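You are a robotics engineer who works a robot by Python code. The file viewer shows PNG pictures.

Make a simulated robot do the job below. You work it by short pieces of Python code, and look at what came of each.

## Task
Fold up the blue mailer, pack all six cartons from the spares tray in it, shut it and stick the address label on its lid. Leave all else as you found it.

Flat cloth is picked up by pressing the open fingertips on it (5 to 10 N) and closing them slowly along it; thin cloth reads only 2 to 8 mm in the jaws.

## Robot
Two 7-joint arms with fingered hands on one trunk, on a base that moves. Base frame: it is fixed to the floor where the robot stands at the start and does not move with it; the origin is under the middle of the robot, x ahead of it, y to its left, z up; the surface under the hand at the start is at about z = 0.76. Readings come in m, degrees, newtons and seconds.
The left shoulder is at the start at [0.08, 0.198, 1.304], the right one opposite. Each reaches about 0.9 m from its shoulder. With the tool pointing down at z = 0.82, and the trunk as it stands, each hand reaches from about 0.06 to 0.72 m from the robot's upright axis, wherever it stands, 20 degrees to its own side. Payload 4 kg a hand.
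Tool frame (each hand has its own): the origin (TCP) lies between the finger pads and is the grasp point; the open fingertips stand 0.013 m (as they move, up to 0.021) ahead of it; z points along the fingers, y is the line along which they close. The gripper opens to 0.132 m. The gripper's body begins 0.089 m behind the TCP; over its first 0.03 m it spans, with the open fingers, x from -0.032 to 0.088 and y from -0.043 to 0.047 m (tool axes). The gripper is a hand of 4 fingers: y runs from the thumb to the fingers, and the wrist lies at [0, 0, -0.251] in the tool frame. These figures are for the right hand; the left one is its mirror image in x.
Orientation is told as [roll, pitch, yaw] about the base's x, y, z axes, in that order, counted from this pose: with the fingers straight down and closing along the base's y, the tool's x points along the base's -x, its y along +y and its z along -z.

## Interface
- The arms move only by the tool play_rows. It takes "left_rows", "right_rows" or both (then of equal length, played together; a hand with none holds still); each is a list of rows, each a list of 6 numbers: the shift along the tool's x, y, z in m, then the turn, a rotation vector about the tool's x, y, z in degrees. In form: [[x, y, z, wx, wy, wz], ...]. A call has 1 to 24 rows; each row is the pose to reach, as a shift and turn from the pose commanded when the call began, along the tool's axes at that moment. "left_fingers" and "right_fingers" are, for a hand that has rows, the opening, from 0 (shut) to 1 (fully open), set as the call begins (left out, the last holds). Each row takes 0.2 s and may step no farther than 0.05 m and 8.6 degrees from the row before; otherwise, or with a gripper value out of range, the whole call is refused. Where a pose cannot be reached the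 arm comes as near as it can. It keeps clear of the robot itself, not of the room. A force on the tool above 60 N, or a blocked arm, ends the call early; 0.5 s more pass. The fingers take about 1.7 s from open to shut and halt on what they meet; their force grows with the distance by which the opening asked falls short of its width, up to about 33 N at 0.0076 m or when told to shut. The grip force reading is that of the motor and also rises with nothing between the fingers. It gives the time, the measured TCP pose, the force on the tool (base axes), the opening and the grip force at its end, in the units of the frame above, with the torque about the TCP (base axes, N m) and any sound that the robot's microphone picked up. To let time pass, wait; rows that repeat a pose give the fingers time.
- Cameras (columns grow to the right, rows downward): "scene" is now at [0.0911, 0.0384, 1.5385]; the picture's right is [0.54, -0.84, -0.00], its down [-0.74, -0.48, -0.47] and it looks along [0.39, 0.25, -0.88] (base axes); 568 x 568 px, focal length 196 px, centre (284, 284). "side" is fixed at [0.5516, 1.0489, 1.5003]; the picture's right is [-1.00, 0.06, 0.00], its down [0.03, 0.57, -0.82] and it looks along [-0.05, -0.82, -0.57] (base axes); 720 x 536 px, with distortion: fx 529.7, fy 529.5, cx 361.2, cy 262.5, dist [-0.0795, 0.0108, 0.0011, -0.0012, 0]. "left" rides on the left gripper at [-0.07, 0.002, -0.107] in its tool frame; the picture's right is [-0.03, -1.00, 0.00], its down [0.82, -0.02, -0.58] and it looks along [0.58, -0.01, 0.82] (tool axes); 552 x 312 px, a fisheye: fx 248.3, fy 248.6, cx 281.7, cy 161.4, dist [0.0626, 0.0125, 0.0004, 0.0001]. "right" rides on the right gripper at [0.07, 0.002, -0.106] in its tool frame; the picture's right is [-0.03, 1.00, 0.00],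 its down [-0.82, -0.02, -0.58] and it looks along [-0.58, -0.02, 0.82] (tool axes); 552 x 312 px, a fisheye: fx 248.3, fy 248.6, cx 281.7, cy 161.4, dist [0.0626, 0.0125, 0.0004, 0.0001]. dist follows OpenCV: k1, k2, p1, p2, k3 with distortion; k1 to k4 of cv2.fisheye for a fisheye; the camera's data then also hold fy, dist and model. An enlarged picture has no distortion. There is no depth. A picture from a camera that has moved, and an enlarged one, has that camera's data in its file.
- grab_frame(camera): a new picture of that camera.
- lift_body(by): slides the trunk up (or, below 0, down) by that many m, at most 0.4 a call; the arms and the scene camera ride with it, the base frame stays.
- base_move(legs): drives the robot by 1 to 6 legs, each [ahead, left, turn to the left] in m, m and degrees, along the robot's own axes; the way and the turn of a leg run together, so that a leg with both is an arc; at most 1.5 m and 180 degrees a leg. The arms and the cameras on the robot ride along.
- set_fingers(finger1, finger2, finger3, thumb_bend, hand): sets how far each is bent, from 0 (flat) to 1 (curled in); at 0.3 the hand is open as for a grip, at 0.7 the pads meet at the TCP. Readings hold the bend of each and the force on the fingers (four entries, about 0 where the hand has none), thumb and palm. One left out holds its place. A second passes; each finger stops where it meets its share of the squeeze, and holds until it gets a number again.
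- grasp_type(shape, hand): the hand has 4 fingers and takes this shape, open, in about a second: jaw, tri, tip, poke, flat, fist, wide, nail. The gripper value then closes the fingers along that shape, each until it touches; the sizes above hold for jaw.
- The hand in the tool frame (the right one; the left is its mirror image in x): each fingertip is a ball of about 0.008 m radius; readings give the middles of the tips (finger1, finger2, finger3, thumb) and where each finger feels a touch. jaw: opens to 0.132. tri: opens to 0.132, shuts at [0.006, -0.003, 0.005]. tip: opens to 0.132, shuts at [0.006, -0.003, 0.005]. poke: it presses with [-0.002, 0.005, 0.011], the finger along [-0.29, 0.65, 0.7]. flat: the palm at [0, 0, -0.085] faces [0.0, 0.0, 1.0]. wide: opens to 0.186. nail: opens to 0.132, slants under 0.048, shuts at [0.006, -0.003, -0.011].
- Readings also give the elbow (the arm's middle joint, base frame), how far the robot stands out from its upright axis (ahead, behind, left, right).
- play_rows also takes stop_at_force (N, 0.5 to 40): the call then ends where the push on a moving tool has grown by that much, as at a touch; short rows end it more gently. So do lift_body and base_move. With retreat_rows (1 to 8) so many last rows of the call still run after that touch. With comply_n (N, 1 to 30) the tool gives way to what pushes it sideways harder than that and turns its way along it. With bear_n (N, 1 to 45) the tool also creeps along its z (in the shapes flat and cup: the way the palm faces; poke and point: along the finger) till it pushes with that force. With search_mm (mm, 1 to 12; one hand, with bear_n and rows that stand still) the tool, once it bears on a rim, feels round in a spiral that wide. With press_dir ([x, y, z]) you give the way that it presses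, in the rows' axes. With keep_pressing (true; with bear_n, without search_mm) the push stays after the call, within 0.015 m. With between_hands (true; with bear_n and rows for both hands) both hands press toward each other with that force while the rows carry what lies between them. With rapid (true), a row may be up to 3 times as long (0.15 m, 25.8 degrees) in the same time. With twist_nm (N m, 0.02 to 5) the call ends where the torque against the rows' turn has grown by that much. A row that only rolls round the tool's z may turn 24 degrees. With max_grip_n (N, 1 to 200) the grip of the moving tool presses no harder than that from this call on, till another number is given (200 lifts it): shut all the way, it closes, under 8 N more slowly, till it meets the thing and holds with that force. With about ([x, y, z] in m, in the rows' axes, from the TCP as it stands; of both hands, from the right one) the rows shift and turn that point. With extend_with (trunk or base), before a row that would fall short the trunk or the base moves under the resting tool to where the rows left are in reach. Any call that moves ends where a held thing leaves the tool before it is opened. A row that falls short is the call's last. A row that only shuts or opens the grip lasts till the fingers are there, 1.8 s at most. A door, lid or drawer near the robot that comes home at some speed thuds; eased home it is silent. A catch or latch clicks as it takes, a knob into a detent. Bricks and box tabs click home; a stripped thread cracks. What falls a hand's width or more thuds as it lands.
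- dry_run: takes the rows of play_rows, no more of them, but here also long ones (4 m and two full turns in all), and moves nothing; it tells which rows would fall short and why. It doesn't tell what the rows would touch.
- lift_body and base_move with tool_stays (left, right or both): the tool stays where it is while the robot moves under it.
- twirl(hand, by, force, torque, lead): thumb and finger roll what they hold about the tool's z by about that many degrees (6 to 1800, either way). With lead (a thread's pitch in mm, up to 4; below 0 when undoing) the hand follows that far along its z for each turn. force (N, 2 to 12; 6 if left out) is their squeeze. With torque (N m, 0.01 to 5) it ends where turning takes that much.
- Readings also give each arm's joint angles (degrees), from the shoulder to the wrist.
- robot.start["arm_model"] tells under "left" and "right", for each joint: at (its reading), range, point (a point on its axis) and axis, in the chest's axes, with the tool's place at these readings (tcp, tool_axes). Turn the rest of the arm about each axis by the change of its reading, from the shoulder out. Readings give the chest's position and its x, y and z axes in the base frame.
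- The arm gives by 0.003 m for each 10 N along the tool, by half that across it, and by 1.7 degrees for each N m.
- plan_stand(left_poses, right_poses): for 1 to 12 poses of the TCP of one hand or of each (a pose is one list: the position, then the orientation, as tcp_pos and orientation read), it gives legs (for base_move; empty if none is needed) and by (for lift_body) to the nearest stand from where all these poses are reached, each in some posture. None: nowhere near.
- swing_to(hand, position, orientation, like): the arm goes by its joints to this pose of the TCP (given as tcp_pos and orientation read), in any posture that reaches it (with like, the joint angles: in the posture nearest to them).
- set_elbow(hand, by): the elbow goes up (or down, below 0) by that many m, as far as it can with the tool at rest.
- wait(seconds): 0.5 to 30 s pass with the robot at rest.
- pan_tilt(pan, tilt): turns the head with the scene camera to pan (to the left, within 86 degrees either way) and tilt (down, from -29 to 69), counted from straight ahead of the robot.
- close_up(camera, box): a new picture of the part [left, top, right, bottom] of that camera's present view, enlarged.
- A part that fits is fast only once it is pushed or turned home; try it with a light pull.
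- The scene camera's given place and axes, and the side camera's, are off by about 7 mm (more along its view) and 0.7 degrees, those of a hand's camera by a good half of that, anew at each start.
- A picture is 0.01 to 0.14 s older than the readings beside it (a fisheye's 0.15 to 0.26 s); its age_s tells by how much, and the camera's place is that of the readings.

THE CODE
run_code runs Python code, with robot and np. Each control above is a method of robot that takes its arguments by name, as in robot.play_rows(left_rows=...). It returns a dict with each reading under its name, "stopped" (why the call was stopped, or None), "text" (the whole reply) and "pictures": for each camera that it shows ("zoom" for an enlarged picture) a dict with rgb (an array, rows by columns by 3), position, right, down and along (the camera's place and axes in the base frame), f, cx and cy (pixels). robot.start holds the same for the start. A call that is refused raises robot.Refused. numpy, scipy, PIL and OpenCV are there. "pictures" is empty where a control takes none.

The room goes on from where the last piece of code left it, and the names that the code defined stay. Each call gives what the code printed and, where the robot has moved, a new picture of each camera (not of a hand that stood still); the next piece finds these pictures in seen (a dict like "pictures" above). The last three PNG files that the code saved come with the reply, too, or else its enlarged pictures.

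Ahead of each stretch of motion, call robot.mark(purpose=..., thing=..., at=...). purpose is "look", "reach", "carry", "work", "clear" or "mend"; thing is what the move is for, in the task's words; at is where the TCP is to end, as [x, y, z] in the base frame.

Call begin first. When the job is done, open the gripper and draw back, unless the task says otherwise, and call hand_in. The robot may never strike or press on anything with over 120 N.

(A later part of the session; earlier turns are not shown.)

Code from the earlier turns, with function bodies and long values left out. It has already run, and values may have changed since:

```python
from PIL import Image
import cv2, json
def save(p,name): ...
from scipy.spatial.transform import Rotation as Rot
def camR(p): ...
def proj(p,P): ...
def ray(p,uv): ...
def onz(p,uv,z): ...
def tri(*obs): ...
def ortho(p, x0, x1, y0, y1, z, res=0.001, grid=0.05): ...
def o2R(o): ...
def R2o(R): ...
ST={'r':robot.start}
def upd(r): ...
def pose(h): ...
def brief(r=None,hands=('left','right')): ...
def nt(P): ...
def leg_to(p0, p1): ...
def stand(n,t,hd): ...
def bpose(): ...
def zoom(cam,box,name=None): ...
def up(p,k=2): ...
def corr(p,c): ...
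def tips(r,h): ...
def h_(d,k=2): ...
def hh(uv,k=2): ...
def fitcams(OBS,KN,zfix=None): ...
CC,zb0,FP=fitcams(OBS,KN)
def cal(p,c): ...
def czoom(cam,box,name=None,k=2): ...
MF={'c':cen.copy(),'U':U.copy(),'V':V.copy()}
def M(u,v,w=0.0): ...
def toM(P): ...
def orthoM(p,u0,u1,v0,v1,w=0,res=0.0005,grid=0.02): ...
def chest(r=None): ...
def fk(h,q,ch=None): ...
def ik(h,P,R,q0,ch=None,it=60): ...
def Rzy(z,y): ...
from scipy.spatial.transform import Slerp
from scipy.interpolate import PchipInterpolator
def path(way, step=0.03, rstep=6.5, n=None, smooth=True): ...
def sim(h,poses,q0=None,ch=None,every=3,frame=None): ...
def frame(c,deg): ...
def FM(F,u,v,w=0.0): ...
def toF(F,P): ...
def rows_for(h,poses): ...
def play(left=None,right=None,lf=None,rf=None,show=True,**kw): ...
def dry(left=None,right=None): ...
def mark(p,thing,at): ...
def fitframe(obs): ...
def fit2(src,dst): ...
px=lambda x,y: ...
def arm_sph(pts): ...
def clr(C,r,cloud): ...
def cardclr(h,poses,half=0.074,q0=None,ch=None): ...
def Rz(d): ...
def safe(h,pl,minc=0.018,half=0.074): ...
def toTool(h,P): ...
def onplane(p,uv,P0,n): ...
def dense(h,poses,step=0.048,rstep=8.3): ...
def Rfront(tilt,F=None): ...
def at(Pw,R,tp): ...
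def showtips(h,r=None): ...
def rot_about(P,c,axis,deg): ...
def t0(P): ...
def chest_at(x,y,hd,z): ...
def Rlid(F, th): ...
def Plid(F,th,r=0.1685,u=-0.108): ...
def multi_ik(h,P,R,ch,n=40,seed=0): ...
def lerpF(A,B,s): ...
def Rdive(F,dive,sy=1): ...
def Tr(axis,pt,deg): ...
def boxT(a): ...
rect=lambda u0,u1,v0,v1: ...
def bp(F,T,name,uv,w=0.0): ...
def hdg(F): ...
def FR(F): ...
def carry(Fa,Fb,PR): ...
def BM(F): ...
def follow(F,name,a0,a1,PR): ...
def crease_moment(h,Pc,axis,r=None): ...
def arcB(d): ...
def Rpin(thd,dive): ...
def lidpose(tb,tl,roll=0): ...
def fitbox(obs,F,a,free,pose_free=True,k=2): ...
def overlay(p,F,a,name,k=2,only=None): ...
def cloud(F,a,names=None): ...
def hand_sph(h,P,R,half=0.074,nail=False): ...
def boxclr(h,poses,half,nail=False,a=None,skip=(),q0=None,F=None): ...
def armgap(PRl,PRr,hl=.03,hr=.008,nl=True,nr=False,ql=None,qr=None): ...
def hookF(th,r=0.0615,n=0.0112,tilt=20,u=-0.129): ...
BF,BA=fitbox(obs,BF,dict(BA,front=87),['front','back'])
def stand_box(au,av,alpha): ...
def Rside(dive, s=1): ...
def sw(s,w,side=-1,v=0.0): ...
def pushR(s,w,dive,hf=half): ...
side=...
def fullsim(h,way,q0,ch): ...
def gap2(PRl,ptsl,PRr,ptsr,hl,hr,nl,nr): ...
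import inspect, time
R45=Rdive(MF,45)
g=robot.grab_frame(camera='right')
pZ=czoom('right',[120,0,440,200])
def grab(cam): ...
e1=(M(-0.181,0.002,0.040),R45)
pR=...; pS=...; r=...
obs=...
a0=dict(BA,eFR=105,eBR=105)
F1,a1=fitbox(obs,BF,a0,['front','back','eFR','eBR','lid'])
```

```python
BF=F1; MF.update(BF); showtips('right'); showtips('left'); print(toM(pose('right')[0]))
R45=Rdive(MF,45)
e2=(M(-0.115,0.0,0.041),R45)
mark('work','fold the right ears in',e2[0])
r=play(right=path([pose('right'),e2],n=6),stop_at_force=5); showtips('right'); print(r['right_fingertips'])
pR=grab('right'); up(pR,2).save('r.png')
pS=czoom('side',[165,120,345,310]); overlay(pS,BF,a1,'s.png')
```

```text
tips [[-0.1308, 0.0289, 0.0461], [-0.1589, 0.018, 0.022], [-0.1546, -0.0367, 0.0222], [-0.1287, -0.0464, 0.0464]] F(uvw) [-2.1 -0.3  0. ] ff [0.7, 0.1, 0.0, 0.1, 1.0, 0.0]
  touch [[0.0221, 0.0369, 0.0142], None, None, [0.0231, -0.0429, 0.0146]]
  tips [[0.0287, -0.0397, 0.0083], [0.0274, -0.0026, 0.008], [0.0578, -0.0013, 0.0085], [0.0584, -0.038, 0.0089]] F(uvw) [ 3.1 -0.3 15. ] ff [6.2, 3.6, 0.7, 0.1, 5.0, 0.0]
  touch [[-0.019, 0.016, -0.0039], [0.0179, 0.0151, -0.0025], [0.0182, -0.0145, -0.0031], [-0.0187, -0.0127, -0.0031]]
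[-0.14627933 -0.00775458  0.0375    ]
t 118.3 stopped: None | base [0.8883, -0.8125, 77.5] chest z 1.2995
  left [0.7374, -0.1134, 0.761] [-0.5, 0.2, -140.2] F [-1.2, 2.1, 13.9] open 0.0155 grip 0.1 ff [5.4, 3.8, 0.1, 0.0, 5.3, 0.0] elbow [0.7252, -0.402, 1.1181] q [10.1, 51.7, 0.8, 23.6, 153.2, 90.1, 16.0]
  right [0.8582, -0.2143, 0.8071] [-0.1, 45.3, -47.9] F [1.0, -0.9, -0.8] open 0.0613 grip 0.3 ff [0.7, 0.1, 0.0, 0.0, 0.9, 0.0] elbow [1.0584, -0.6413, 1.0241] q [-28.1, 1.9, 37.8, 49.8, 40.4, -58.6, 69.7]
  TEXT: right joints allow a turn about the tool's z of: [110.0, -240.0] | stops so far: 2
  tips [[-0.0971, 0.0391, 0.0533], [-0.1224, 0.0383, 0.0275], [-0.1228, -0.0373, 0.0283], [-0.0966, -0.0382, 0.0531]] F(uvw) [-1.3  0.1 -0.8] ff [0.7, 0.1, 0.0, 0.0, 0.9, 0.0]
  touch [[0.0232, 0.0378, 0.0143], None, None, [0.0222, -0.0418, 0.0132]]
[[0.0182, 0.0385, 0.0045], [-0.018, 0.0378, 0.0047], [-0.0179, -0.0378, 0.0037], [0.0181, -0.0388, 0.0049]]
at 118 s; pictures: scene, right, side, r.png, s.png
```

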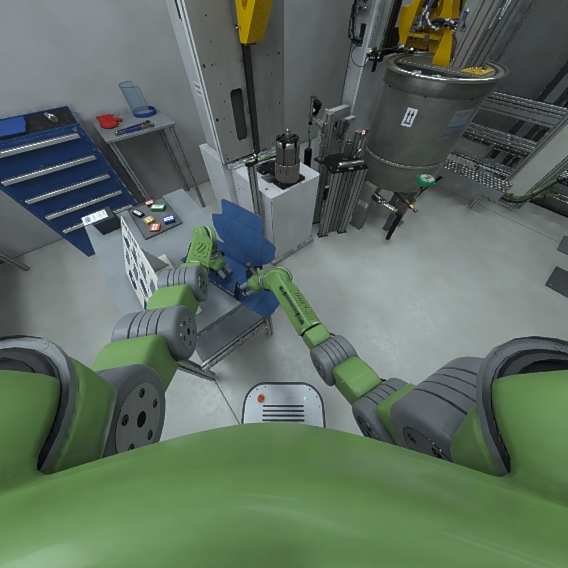

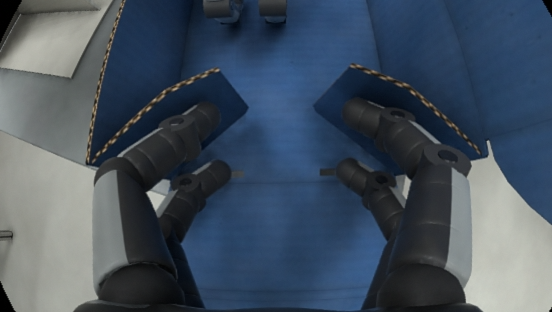

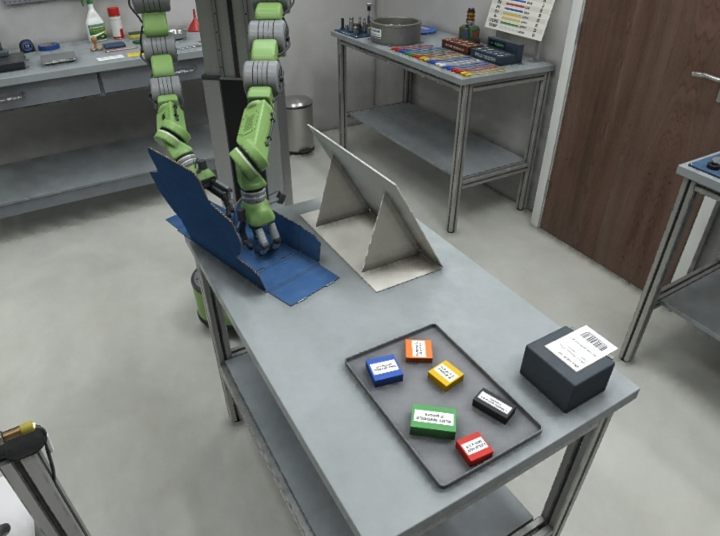

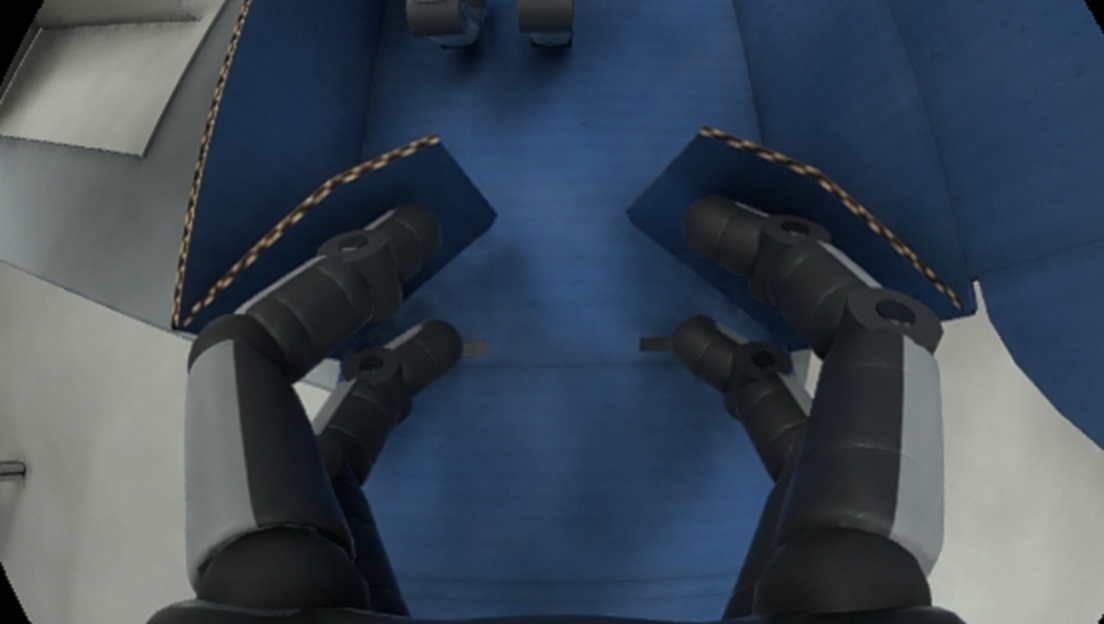

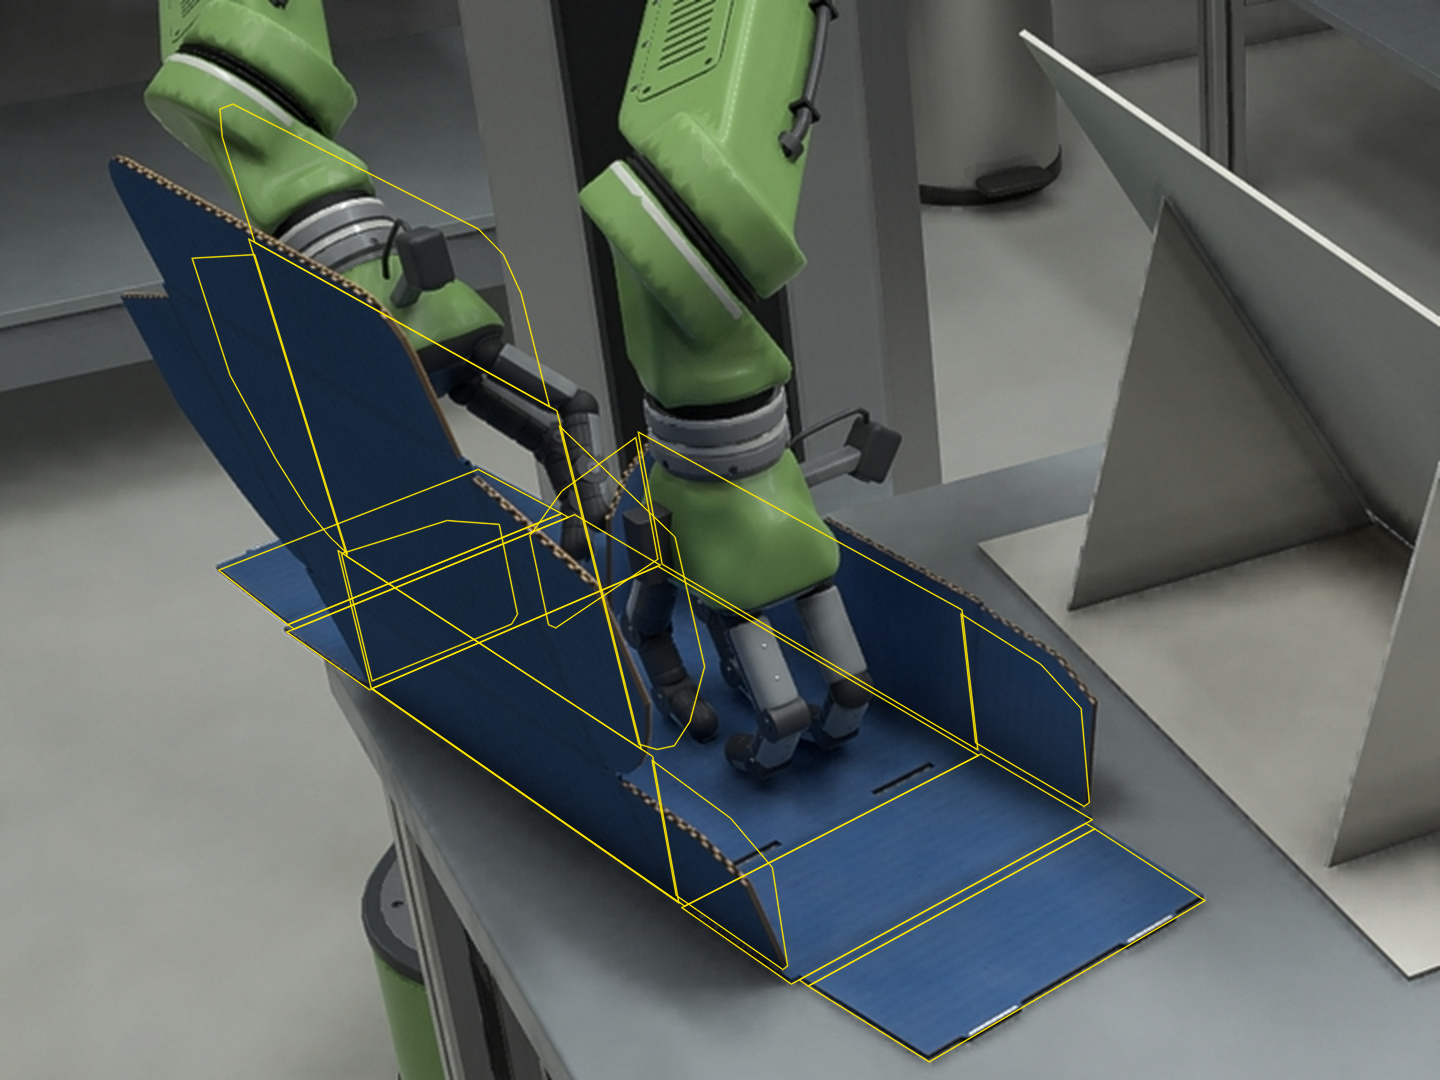

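```python
from scipy.optimize import minimize
import matplotlib
def chain(th):
    a=np.radians(th); pts=[np.array([0.,0.])]; ang=0; dirs=[]
    for L,t in zip((0.076,0.006,0.077),a):
        ang+=t; d=np.array([-np.cos(ang),np.sin(ang)]); dirs.append(d); pts.append(pts[-1]+L*d)
    return np.array(pts),np.array(dirs)
def hand2d(s,w,dive,hf):
    # TCP at (s,w); returns circles
    a=np.radians(dive); z=np.array([np.cos(a),-np.sin(a)]); y=np.array([np.sin(a),np.cos(a)])
    J=[(hf,.005),(.02+.75*(hf-.008),-.013),(.037+.38*(hf-.008),-.040),(.034,-.087)]; C=[]
    for sy in(1,-1):
        for (p,q),r0,r1 in zip(zip(J[:-1],J[1:]),(.008,.009,.010),(.009,.010,.010)):
            for t in np.linspace(0,1,6)[:-1]:
                c=np.array([s,w])+sy*(p[0]+(q[0]-p[0])*t)*y+(p[1]+(q[1]-p[1])*t)*z; C.append((*c,r0+(r1-r0)*t))
    for yy in np.linspace(-.03,.03,7): C.append((*(np.array([s,w])+yy*y-0.1*z),0.013))
    return np.array(C)
def segd(C,p,q):
    d=q-p; t=np.clip(((C-p)@d)/(d@d),0,1); return np.linalg.norm(C-(p+t[:,None]*d),axis=1)
def simroll(states,th0=(0,0,0),rest0=(0,0,0),k=0.004,earA=90,verbose=5):
    th=np.array(th0,float); rest=np.array(rest0,float); out=[]
    for i,st in enumerate(states):
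        H=hand2d(*st)
        def E(x):
            pts,dirs=chain(x); r=np.maximum(rest,0.66*x)
            e=np.sum(np.where(x*0.66>rest,0.5*k*0.34*x**2-0.5*k*0.34*(rest/0.66)**2+0.5*k*(rest/0.66-rest)**2,0.5*k*(x-rest)**2))*np.pi/180
            for j in range(3):
                n=np.array([-dirs[j][1],dirs[j][0]])*0.0014
                pen=np.maximum(0,H[:,2]+0.0014-segd(H[:,:2],pts[j]+n,pts[j+1]+n)); e+=0.5*3000*np.sum(pen**2)
            e+=0.5*0.004*max(0,x[0]-earA)**2*np.pi/180*earK
            e+=0.5*3000*max(0,-pts[3][1]-0.002)**2*(pts[3][0]>0)
            e+=0.5*0.5*(max(0,x[1]-100)**2+max(0,x[2]-100)**2)*np.pi/180*stopK
            return e*1e3
        s=minimize(E,th,method='L-BFGS-B',bounds=[(t-6,t+6) for t in th]); th=s.x
        for _ in range(6):
            s=minimize(E,th,method='L-BFGS-B',bounds=[(t-2,t+2) for t in th])
            if abs(s.x-th).max()<0.05: break
            th=s.x
        rest=np.maximum(rest,0.66*th); out.append((st,th.copy(),rest.copy()))
    return out
earK=0.8; stopK=0
def tip2tcp(s,w,dive,hf):
    a=np.radians(dive); z=np.array([np.cos(a),-np.sin(a)]); y=np.array([np.sin(a),np.cos(a)]); return (*(np.array([s,w])-hf*y-0.005*z),dive,hf)
def interp_states(W,step=0.003):
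    W=np.array(W,float); d=[max(np.linalg.norm(b[:2]-a[:2])/step,abs(b[2]-a[2])/1.5,abs(b[3]-a[3])/0.0015,1) for a,b in zip(W[:-1],W[1:])]
    s=np.r_[0,np.cumsum(d)]; ss=np.linspace(0,s[-1],int(s[-1])+1); return PchipInterpolator(s,W)(ss)
def draw(out,n=18,name='sim.png'):
    idx=np.linspace(0,len(out)-1,n).astype(int); W=260; im=np.full((3*W,6*W,3),255,np.uint8)
    for k_,i in enumerate(idx):
        st,th,rest=out[i]; ox,oy=(k_%6)*W,(k_//6)*W
        f=lambda p:(int(ox+W*0.62+p[0]*750),int(oy+W*0.76-p[1]*750))
        pts,_=chain(th); cv2.line(im,f((0,0)),f((0.13,0)),(0,0,200),2); cv2.line(im,f((0.002,0.003)),f((0.002,0.072)),(0,200,0),1)
        for c in hand2d(*st): cv2.circle(im,f(c[:2]),int(c[2]*750),(90,90,90),1)
        for a,b in zip(pts[:-1],pts[1:]): cv2.line(im,f(a),f(b),(0,0,200),2)
        cv2.putText(im,'%d: %d %d %d'%(i,*th),(ox+5,oy+W-5),0,0.5,(200,0,0),1)
    Image.fromarray(im).save(name)
BFold=frame([0.79712796,-0.15439364,0.7635],129.78)
W0=[]
for P,R in side:
    tp=P+R@np.array([0,0.0505,0.005]); d=tp-BFold['c']; W0.append((d@BFold['U']+0.125,d[2],np.degrees(np.arctan2(-R[2,2],R[:,2]@BFold['U']))))
print(np.round(W0,3))
W=[tip2tcp(*w,0.0505) for w in W0]
W.append((*W[-1][:3],0.013))
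out=simroll(interp_states(W)); draw(out)
```

```text
Traceback (most recent call last):
  File "code73", line 3, in <module>
    import matplotlib
ModuleNotFoundError: No module named 'matplotlib'
at 118 s; pictures: none, as the robot has not moved
```

```python
from scipy.optimize import minimize
def chain(th):
    a=np.radians(th); pts=[np.array([0.,0.])]; ang=0; dirs=[]
    for L,t in zip((0.076,0.006,0.077),a):
        ang+=t; d=np.array([-np.cos(ang),np.sin(ang)]); dirs.append(d); pts.append(pts[-1]+L*d)
    return np.array(pts),np.array(dirs)
def hand2d(s,w,dive,hf):
    a=np.radians(dive); z=np.array([np.cos(a),-np.sin(a)]); y=np.array([np.sin(a),np.cos(a)])
    J=[(hf,.005),(.02+.75*(hf-.008),-.013),(.037+.38*(hf-.008),-.040),(.034,-.087)]; C=[]
    for sy in(1,-1):
        for (p,q),r0,r1 in zip(zip(J[:-1],J[1:]),(.008,.009,.010),(.009,.010,.010)):
            for t in np.linspace(0,1,6)[:-1]:
                c=np.array([s,w])+sy*(p[0]+(q[0]-p[0])*t)*y+(p[1]+(q[1]-p[1])*t)*z; C.append((*c,r0+(r1-r0)*t))
    for yy in np.linspace(-.03,.03,7): C.append((*(np.array([s,w])+yy*y-0.1*z),0.013))
    return np.array(C)
def segd(C,p,q):
    d=q-p; t=np.clip(((C-p)@d)/(d@d),0,1); return np.linalg.norm(C-(p+t[:,None]*d),axis=1)
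def simroll(states,th0=(0,0,0),rest0=(0,0,0),k=0.004,earA=90):
    th=np.array(th0,float); rest=np.array(rest0,float); out=[]
    for i,st in enumerate(states):
        H=hand2d(*st)
        def E(x):
            pts,dirs=chain(x)
            e=np.sum(np.where(x*0.66>rest,0.5*k*0.34*x**2-0.5*k*0.34*(rest/0.66)**2+0.5*k*(rest/0.66-rest)**2,0.5*k*(x-rest)**2))*np.pi/180
            for j in range(3):
                n=np.array([-dirs[j][1],dirs[j][0]])*0.0014
                pen=np.maximum(0,H[:,2]+0.0014-segd(H[:,:2],pts[j]+n,pts[j+1]+n)); e+=0.5*3000*np.sum(pen**2)
            e+=0.5*0.004*max(0,x[0]-earA)**2*np.pi/180*earK
            e+=0.5*3000*max(0,-pts[3][1]-0.002)**2*(pts[3][0]>0)
            e+=0.5*0.5*(max(0,x[1]-100)**2+max(0,x[2]-100)**2)*np.pi/180*stopK
            return e*1e3
        for _ in range(12):
            s=minimize(E,th,method='L-BFGS-B',bounds=[(t-1.5,t+1.5) for t in th])
            d=abs(s.x-th).max(); th=s.x
            if d<0.05: break
        rest=np.maximum(rest,0.66*th); out.append((st,th.copy(),rest.copy()))
    return out
earK=0.8; stopK=0
def tip2tcp(s,w,dive,hf):
    a=np.radians(dive); z=np.array([np.cos(a),-np.sin(a)]); y=np.array([np.sin(a),np.cos(a)]); return (*(np.array([s,w])-hf*y-0.005*z),dive,hf)
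def interp_states(W,step=0.003):
    W=np.array(W,float); d=[max(np.linalg.norm(b[:2]-a[:2])/step,abs(b[2]-a[2])/1.5,abs(b[3]-a[3])/0.0015,1) for a,b in zip(W[:-1],W[1:])]
    s=np.r_[0,np.cumsum(d)]; ss=np.linspace(0,s[-1],int(s[-1])+1); return PchipInterpolator(s,W)(ss)
def draw(out,n=18,name='sim.png',i0=0):
    idx=np.linspace(i0,len(out)-1,n).astype(int); W=260; im=np.full((3*W,6*W,3),255,np.uint8)
    for k_,i in enumerate(idx):
        st,th,rest=out[i]; ox,oy=(k_%6)*W,(k_//6)*W
        f=lambda p:(int(ox+W*0.62+p[0]*750),int(oy+W*0.76-p[1]*750))
        pts,_=chain(th); cv2.line(im,f((0,0)),f((0.13,0)),(0,0,200),2); cv2.line(im,f((0.002,0.003)),f((0.002,0.072)),(0,200,0),1)
        for c in hand2d(*st): cv2.circle(im,f(c[:2]),int(c[2]*750),(90,90,90),1)
        for a,b in zip(pts[:-1],pts[1:]): cv2.line(im,f(a),f(b),(0,0,200),2)
        cv2.putText(im,'%d: %d %d %d'%(i,*th),(ox+5,oy+W-5),0,0.5,(200,0,0),1)
    Image.fromarray(im).save(name)
BFold=frame([0.79712796,-0.15439364,0.7635],129.78)
W0=[]
for P,R in side:
    tp=P+R@np.array([0,0.0505,0.005]); d=tp-BFold['c']; W0.append((d@BFold['U']+0.125,d[2],np.degrees(np.arctan2(-R[2,2],R[:,2]@BFold['U']))))
print(np.round(W0,3))
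W=[tip2tcp(*w,0.0505) for w in W0]
W.append((*W[-1][:3],0.013))
t_=time.time(); out=simroll(interp_states(W)); draw(out); print(time.time()-t_)
```

```text
[[-1.90e-01  1.00e-02  4.20e+01]
 [-1.70e-01 -3.00e-02  4.00e+01]
 [-1.35e-01 -2.50e-02  4.00e+01]
 [-1.15e-01  6.00e-02  4.80e+01]
 [-6.00e-02  1.18e-01  5.80e+01]
 [ 1.00e-02  1.35e-01  6.60e+01]
 [ 5.50e-02  1.15e-01  7.00e+01]
 [ 7.20e-02  9.20e-02  7.00e+01]
 [ 6.80e-02  4.80e-02  8.00e+01]
 [ 5.20e-02  3.30e-02  8.50e+01]]
5.908358097076416
at 118 s; pictures: sim.png
```

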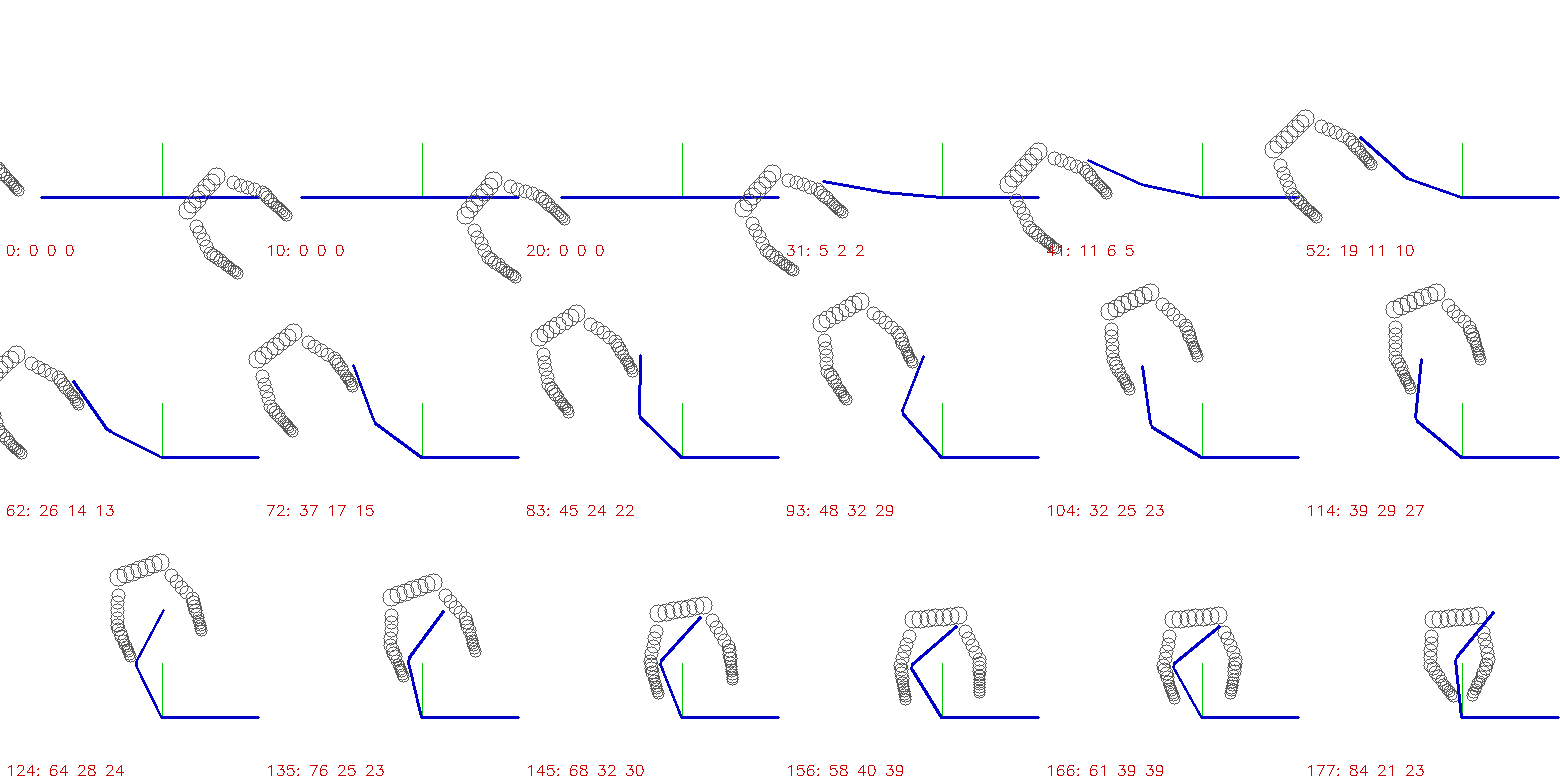

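```python
def simroll(states,th0=(0,0,0),rest0=(0,0,0),kr=1.0,earA=90,earK=8):
    th=np.array(th0,float); rest=np.array(rest0,float); out=[]; k=0.004*np.array([1,kr,kr])
    for i,st in enumerate(states):
        H=hand2d(*st)
        def E(x):
            pts,dirs=chain(x)
            e=np.sum(np.where(x*0.66>rest,0.5*k*0.34*x**2-0.5*k*0.34*(rest/0.66)**2+0.5*k*(rest/0.66-rest)**2,0.5*k*(x-rest)**2))*np.pi/180
            for j in range(3):
                n=np.array([-dirs[j][1],dirs[j][0]])*0.0014
                pen=np.maximum(0,H[:,2]+0.0014-segd(H[:,:2],pts[j]+n,pts[j+1]+n)); e+=0.5*3000*np.sum(pen**2)
            e+=0.5*0.004*max(0,x[0]-earA)**2*np.pi/180*earK
            e+=0.5*3000*max(0,-pts[3][1]-0.002)**2*(pts[3][0]>0)
            return e*1e3
        for _ in range(12):
            s=minimize(E,th,method='L-BFGS-B',bounds=[(t-1.5,t+1.5) for t in th])
            d=abs(s.x-th).max(); th=s.x
            if d<0.05: break
        rest=np.maximum(rest,0.66*th); out.append((st,th.copy(),rest.copy()))
    return out
def low2tcp(s,w,dive,hf):
    a=np.radians(dive); z=np.array([np.cos(a),-np.sin(a)]); y=np.array([np.sin(a),np.cos(a)]); return (*(np.array([s,w])+hf*y-0.005*z),dive,hf)
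def pol(r,a): return (-r*np.cos(np.radians(a)),r*np.sin(np.radians(a)))
def margin(out):
    # distance of upper tip along the inner panel, from its free end
    m=[]
    for st,th,_ in out:
        pts,d=chain(th); tip=hand2d(*st)[0,:2]; m.append((pts[3]-tip)@d[2])
    return np.array(m)
hf=0.03
W=[tip2tcp(-0.18,0.0,40,hf),tip2tcp(-0.168,-0.02,40,hf),tip2tcp(*pol(0.138,-7),40,hf),tip2tcp(*pol(0.125,12),38,hf),tip2tcp(*pol(0.108,35),36,hf),tip2tcp(*pol(0.098,60),35,hf),tip2tcp(*pol(0.1,85),36,hf),
   low2tcp(-0.0112,0.060,42,hf),low2tcp(-0.0112,0.058,65,hf),low2tcp(-0.0112,0.048,82,hf),low2tcp(-0.0112,0.034,88,hf),(0.003,0.035,90,0.0135)]
S=interp_states(W)
for kr in(0.4,2.5,1.0):
    out=simroll(S,kr=kr); m=margin(out); print(kr,np.round(out[-1][1]),'min margin',m[25:].min().round(3),np.argmin(m[25:])+25,len(S)); draw(out,name='sim%.1f.png'%kr,i0=12)
```

```text
0.4 [88. 89. 89.] min margin 0.015 124 135
2.5 [86. 88. 88.] min margin 0.015 124 135
1.0 [87. 89. 89.] min margin 0.015 124 135
at 118 s; pictures: sim0.4.png, sim2.5.png, sim1.0.png
```

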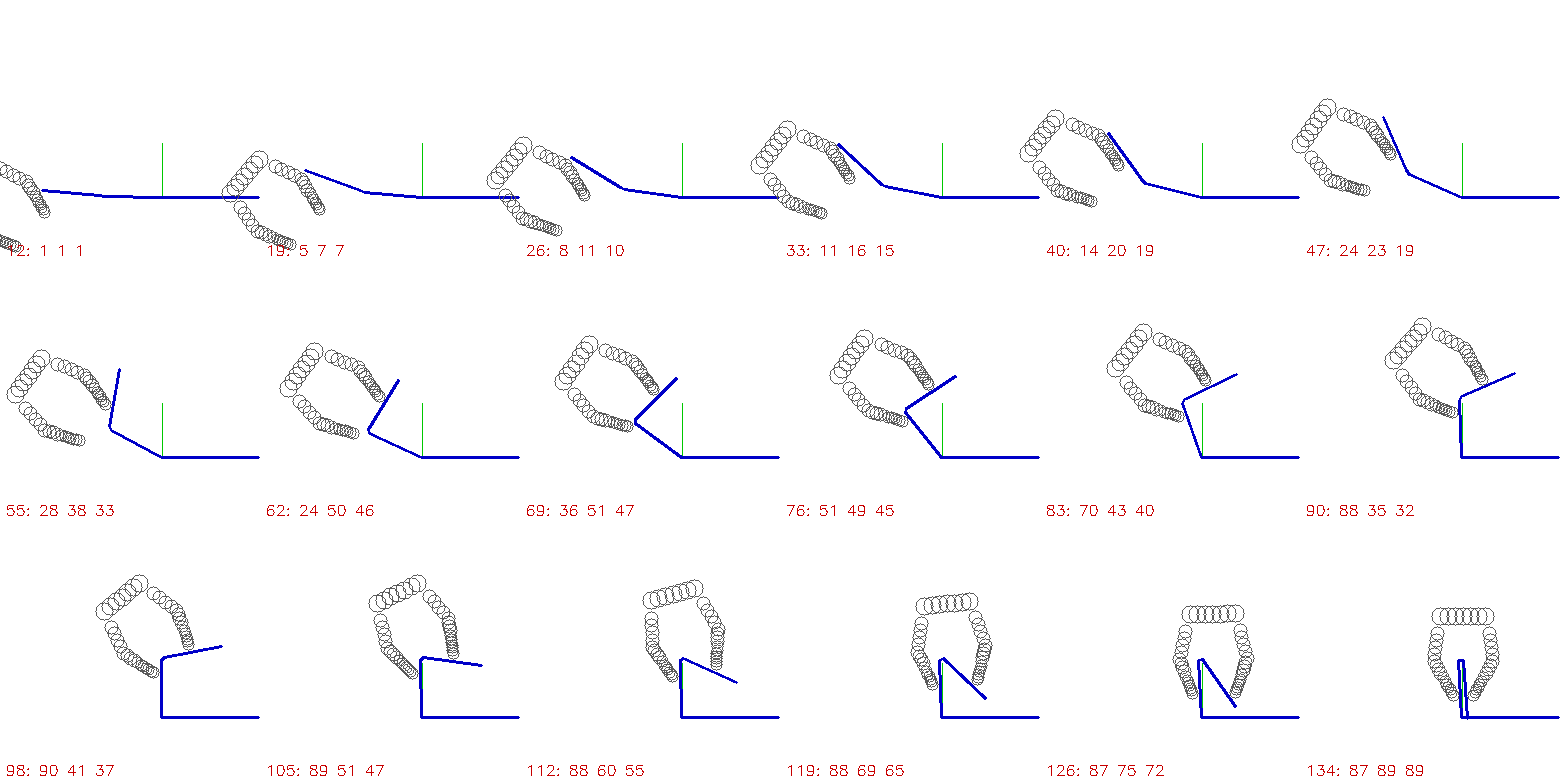

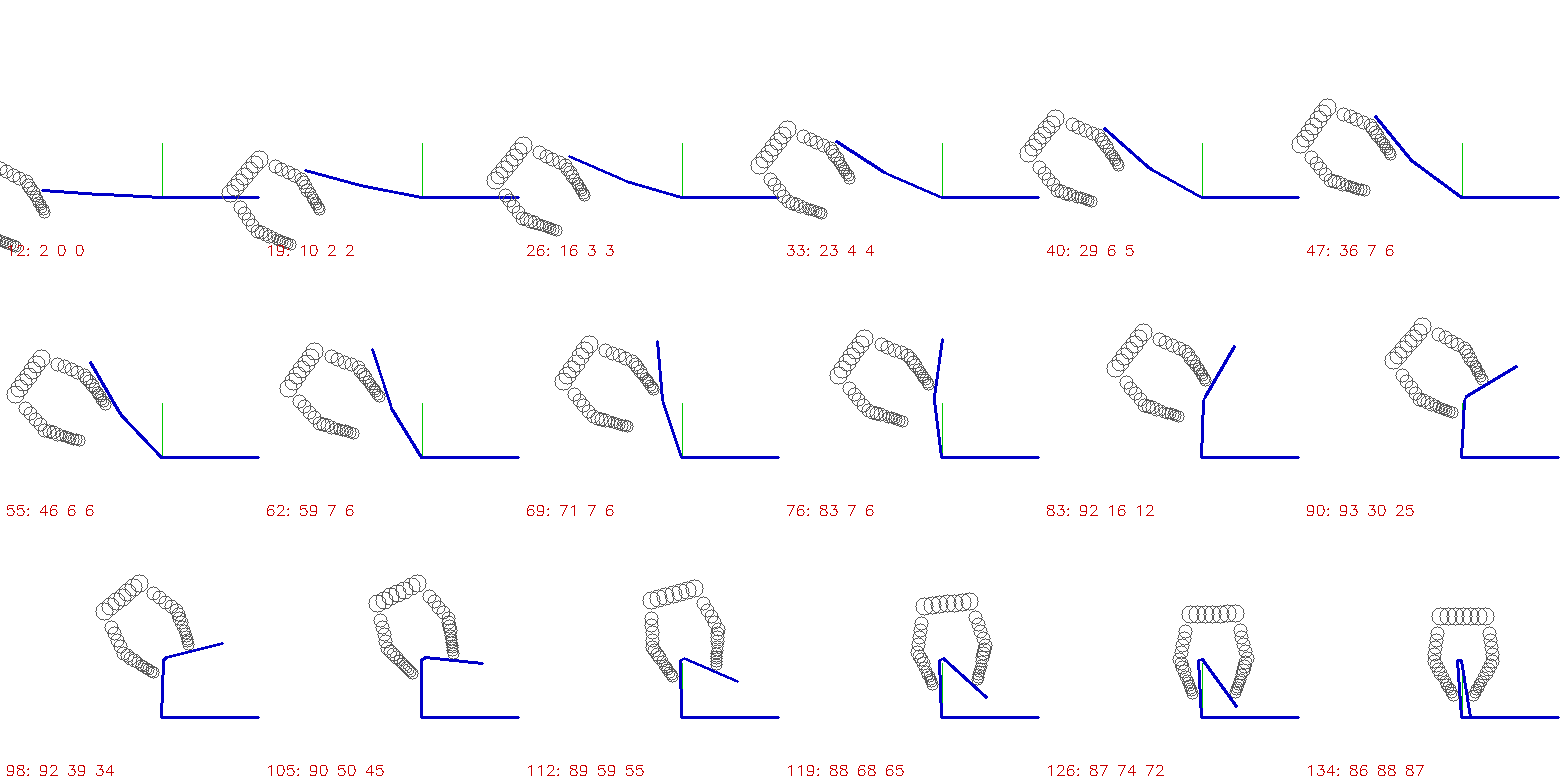

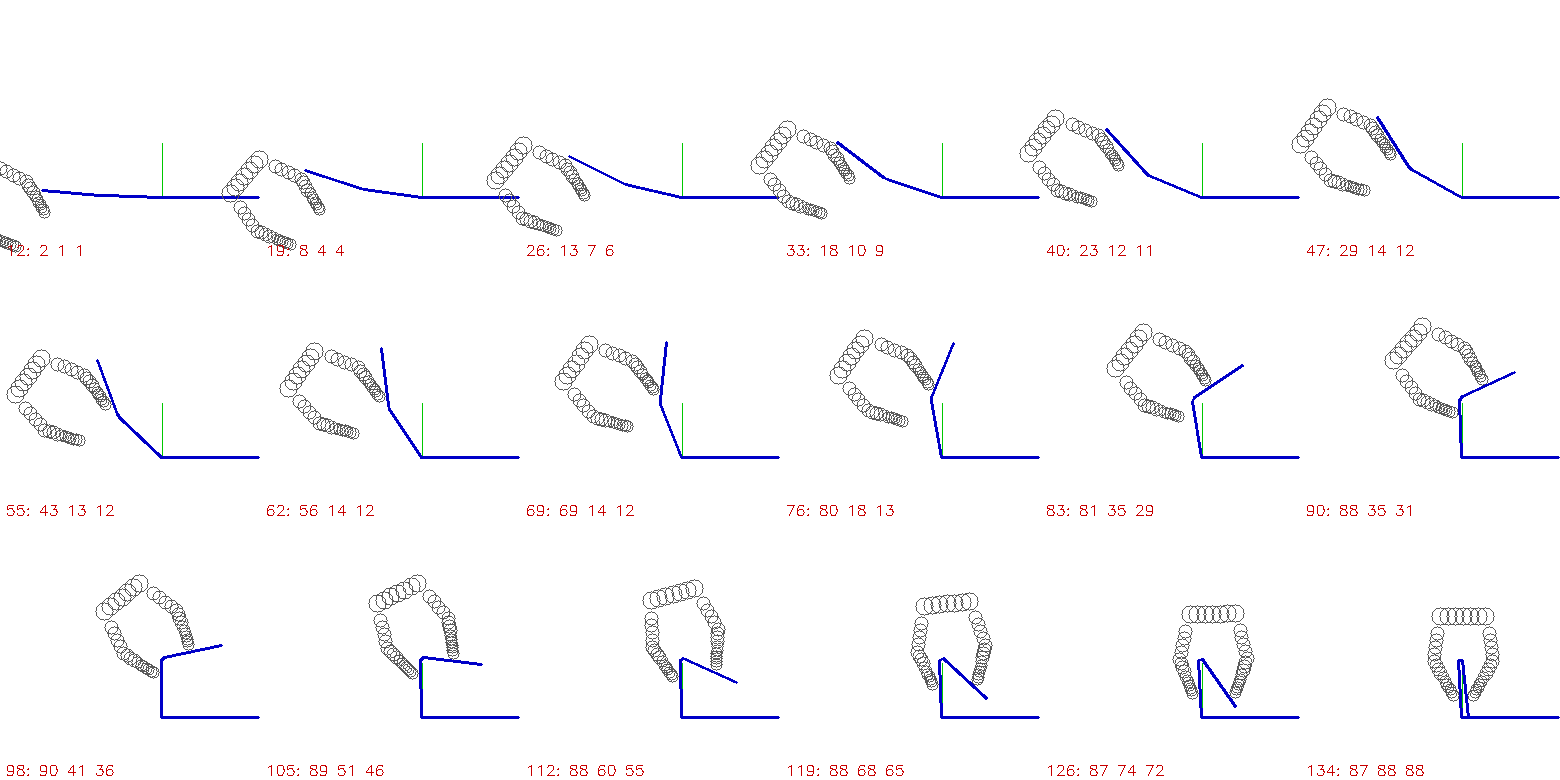

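```python
def st2pose(st,side=-1,v=0.0): return (M(side*(0.125-st[0]),v,st[1]),Rside(st[2],-side))
W=[tip2tcp(-0.18,0.005,40,hf),tip2tcp(-0.172,-0.028,38,hf),tip2tcp(-0.135,-0.036,36,hf),tip2tcp(*pol(0.131,8),36,hf),tip2tcp(*pol(0.112,35),36,hf),tip2tcp(*pol(0.100,60),36,hf),tip2tcp(*pol(0.1,85),37,hf),
   low2tcp(-0.0115,0.060,44,hf),low2tcp(-0.0115,0.058,65,hf),low2tcp(-0.0115,0.048,80,hf),low2tcp(-0.0115,0.034,86,hf),(0.003,0.035,88,0.0135)]
out=simroll(interp_states(W)); draw(out,i0=20); print(np.round(out[-1][1]))
way=[pose('right'),(M(-0.165,0,0.047),R45),(M(-0.235,0,0.062),Slerp([0,1],Rot.from_matrix([R45,Rside(42)]))(0.45).as_matrix()),(M(-0.305,0,0.035),Rside(42))]+[st2pose(s) for s in W]
print(np.degrees(Rot.from_matrix(R45.T@Rside(42)).as_rotvec()))
res=fullsim('right',way,ST['r']['right_joint angles'],None)
qL=ST['r']['left_joint angles']; ptsL=fk('left',qL)[2]
cl=cloud(BF,dict(BA,eFR=86,eBR=86))
for w_,(q,pts,e) in zip(way[1:],res):
    C,rr=hand_sph('right',*w_,hf); C2,r2=arm_sph(pts); C=np.r_[C,C2]; rr=np.r_[rr,r2]
    d={n:clr(C,rr,c) for n,c in cl.items()}; n=min(d,key=d.get)
    print(np.round(toM(w_[0]),3),np.round(q).astype(int),'err %.3f'%e,'wr-sh %.2f'%np.linalg.norm((pts[5]-pts[1])[:2]),'gap %.3f'%gap2(pose('left'),ptsL,w_,pts,0.016,hf,True,False),n,'%.3f'%d[n],'lid %.3f'%min(d['lid'],d['dR']))
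dry(right=way[1:])
```

```text
[87. 89. 89.]
[ -2.35614596   2.35614596 -89.97758423]
[-0.165  0.     0.047] [-25  -9  43  58  43 -63  69] err 0.000 wr-sh 0.40 gap 0.123 eBR 0.013 lid 0.050
[-0.235 -0.     0.062] [-19 -22  43  75  48 -70  26] err 0.000 wr-sh 0.34 gap 0.180 CR 0.028 lid 0.090
[-0.305 -0.     0.035] [-10 -28  35  86  57 -71 -35] err 0.000 wr-sh 0.28 gap 0.254 CR 0.034 lid 0.147
[-0.328 -0.    -0.015] [ -5 -26  28  82  63 -65 -49] err 0.000 wr-sh 0.27 gap 0.280 CR 0.017 lid 0.186
[-0.319 -0.    -0.049] [ -6 -21  22  75  67 -59 -59] err 0.000 wr-sh 0.27 gap 0.278 CR 0.019 lid 0.196
[-0.282  0.    -0.057] [-11 -15  19  69  68 -52 -62] err 0.000 wr-sh 0.29 gap 0.244 CR -0.006 lid 0.174
[-0.276 -0.    -0.003] [-11 -21  27  77  63 -58 -49] err 0.000 wr-sh 0.29 gap 0.228 CR 0.012 lid 0.143
[-0.238 -0.     0.043] [-16 -19  32  78  57 -61 -37] err 0.000 wr-sh 0.32 gap 0.190 CR 0.009 lid 0.100
[-0.197  0.     0.065] [-20 -14  33  75  52 -61 -30] err 0.000 wr-sh 0.36 gap 0.153 CR 0.032 lid 0.075
[-0.156 -0.     0.079] [-24  -8  34  70  48 -61 -25] err 0.000 wr-sh 0.39 gap 0.118 eBR 0.021 lid 0.070
[-0.119  0.     0.085] [-28   2  35  61  42 -67 -14] err 0.000 wr-sh 0.44 gap 0.081 eBR 0.000 lid 0.051
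[-0.111  0.     0.075] [-32  18  35  44  36 -88   2] err 0.000 wr-sh 0.52 gap 0.065 eBR 0.001 lid 0.052
[-0.108 -0.     0.058] [-35  41  21  24  31 -92   6] err 0.000 wr-sh 0.58 gap 0.052 eBR 0.001 lid 0.050
[-0.107 -0.     0.041] [-35  68 -12  19  26 -84   4] err 0.002 wr-sh 0.60 gap 0.035 eBR 0.001 lid 0.048
[-0.122  0.     0.035] [-35  69 -13  16  25 -83   4] err 0.000 wr-sh 0.60 gap 0.038 eBR 0.016 lid 0.047
every row is in reach
right fingertips at the last pose, as now bent (base frame): [[0.825, -0.206, 0.794], [0.851, -0.182, 0.794], [0.902, -0.238, 0.791], [0.876, -0.262, 0.791]]
at 118 s; pictures: scene, side, sim.png
```

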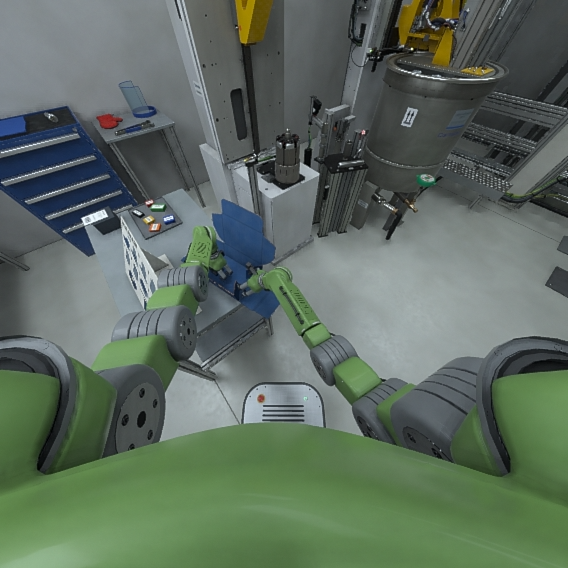

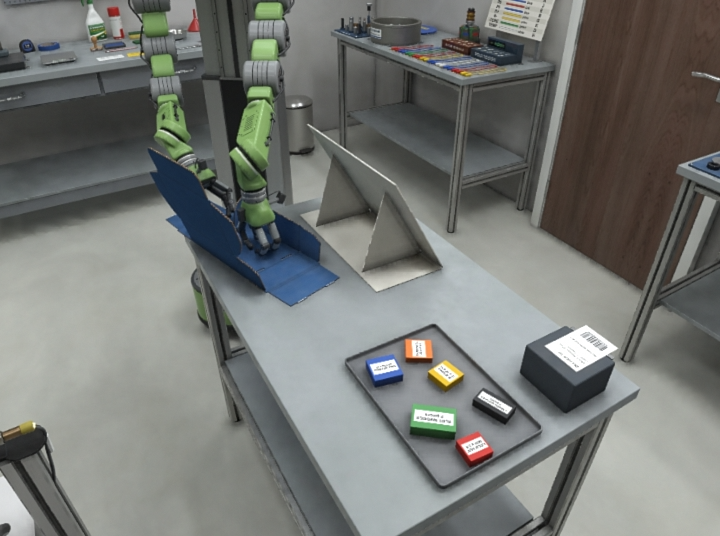

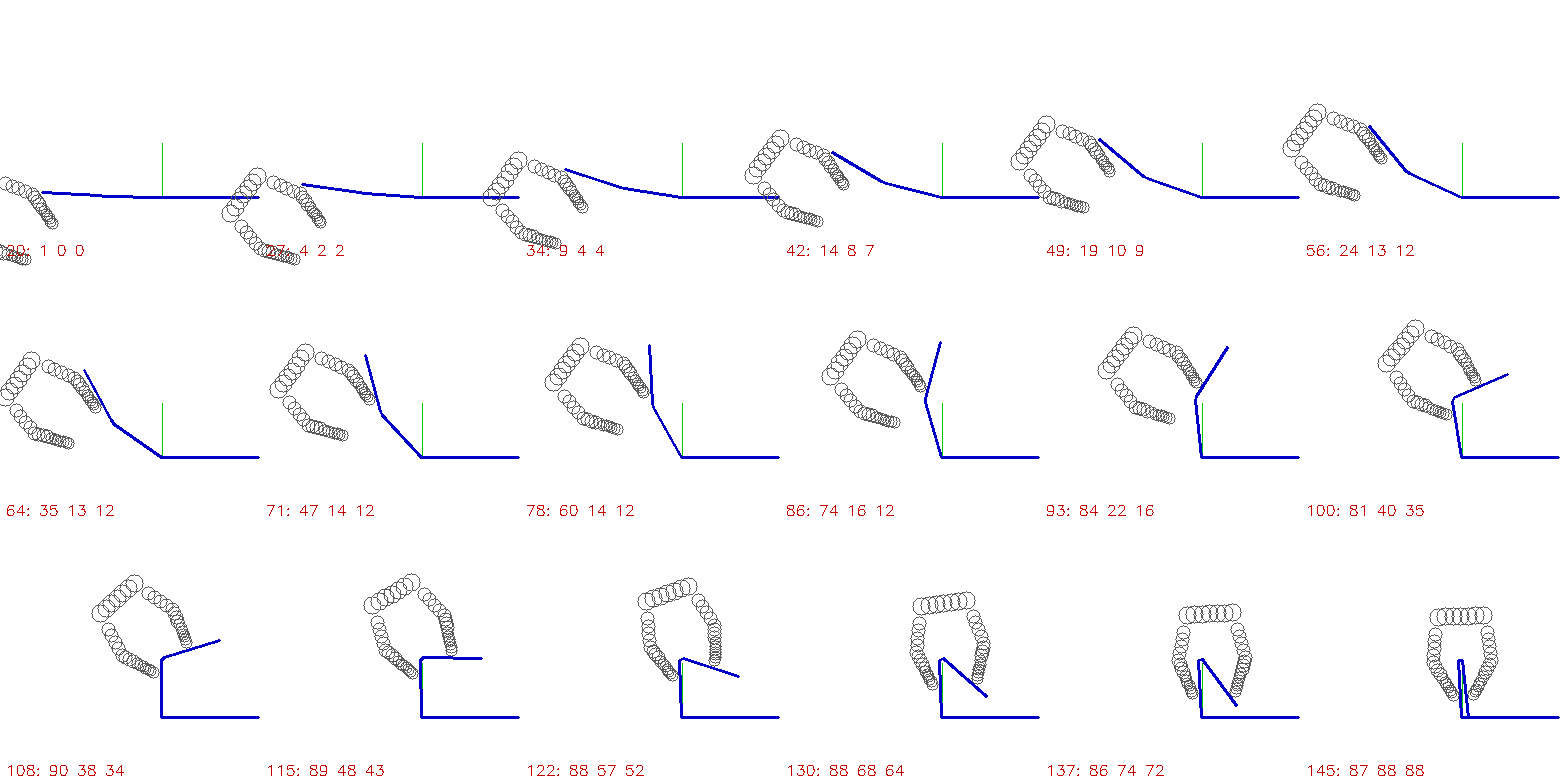

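```python
W=[tip2tcp(-0.18,0.005,40,hf),tip2tcp(-0.172,-0.028,38,hf),tip2tcp(-0.135,-0.040,36,hf),tip2tcp(*pol(0.131,8),36,hf),tip2tcp(*pol(0.112,35),36,hf),tip2tcp(*pol(0.100,60),36,hf),tip2tcp(*pol(0.1,85),37,hf),
   low2tcp(-0.0115,0.060,44,hf),low2tcp(-0.0115,0.057,62,hf),low2tcp(-0.0115,0.045,74,hf),low2tcp(-0.0115,0.028,78,hf),(0.003,0.034,78,0.0135)]
out=simroll(interp_states(W)); print(np.round(out[-1][1]), margin(out)[40:].min())
way=[pose('right'),(M(-0.165,0,0.047),R45),(M(-0.235,0,0.058),Slerp([0,1],Rot.from_matrix([R45,Rside(42)]))(0.5).as_matrix()),(M(-0.305,0,0.032),Rside(42)),st2pose(W[0]),st2pose(W[1])]
pr=path(way,step=0.022,rstep=7.5); print(len(pr))
boxclr('right',pr,0.038,a=dict(BA,eFR=86,eBR=86))
mark('reach','right side panel of the mailer',way[-1][0])
r=play(right=pr,rf=0.25); showtips('right'); print(r['right_fingertips'])
pR=grab('right'); pS=czoom('side',[165,120,345,310]); pC=czoom('scene',[210,230,320,340])
a2=dict(BA,eFR=86,eBR=86)
overlay(pR,BF,a2,'r.png'); overlay(pS,BF,a2,'s.png'); overlay(pC,BF,a2,'c.png')
```

```text
[88. 89. 88.] 0.01753362972176252
19
eFR-5 eBR6 eBR19 BR22 CR21 CR21 CR20 CR20 CR18 CR16 CR14 CR16 CR21 CR28 CR39 CR34 CR19 CR10 CR13 | q [ -6 -21  22  75  67 -59 -59] err 0.000
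t 119.6 stopped: stopped in row 5 (right hand): the held thing left the tool; the commanded pose is now the measured one | base [0.8883, -0.8125, 77.5] chest z 1.2996
  left [0.7393, -0.1127, 0.7601] [-0.2, 0.3, -140.2] F [-0.7, 0.3, 15.3] open 0.0157 grip 0.1 ff [6.7, 4.9, 0.1, 0.0, 3.5, 0.1] elbow [0.7252, -0.402, 1.1181] q [10.1, 51.6, 0.9, 23.6, 153.3, 90.3, 15.8]
  right [0.8957, -0.2553, 0.808] [3.1, 44.6, -43.2] F [0.9, 0.8, -0.5] open 0.0467 grip 0.1 ff [0.0, 0.1, 0.0, 0.0, 0.0, 0.0] elbow [1.0759, -0.6901, 1.0119] q [-24.6, -10.2, 43.3, 59.3, 43.6, -64.1, 65.6]
  TEXT: right joints allow a turn about the tool's z of: [110.0, -240.0] | stops so far: 2 | stopped in row 5 (right hand): the held thing left the tool; the commanded pose is now the measured one
  tips [[-0.1498, 0.0297, 0.0546], [-0.1765, 0.0315, 0.0296], [-0.1789, -0.0299, 0.0268], [-0.1534, -0.031, 0.0523]] F(uvw) [-0.   1.2 -0.5] ff [0.0, 0.1, 0.0, 0.0, 0.0, 0.0]
[[0.0188, 0.0302, 0.006], [-0.0178, 0.0299, 0.005], [-0.0181, -0.0316, 0.0053], [0.018, -0.0307, 0.0051]]
at 120 s; pictures: scene, right, side, r.png, s.png, c.png
```

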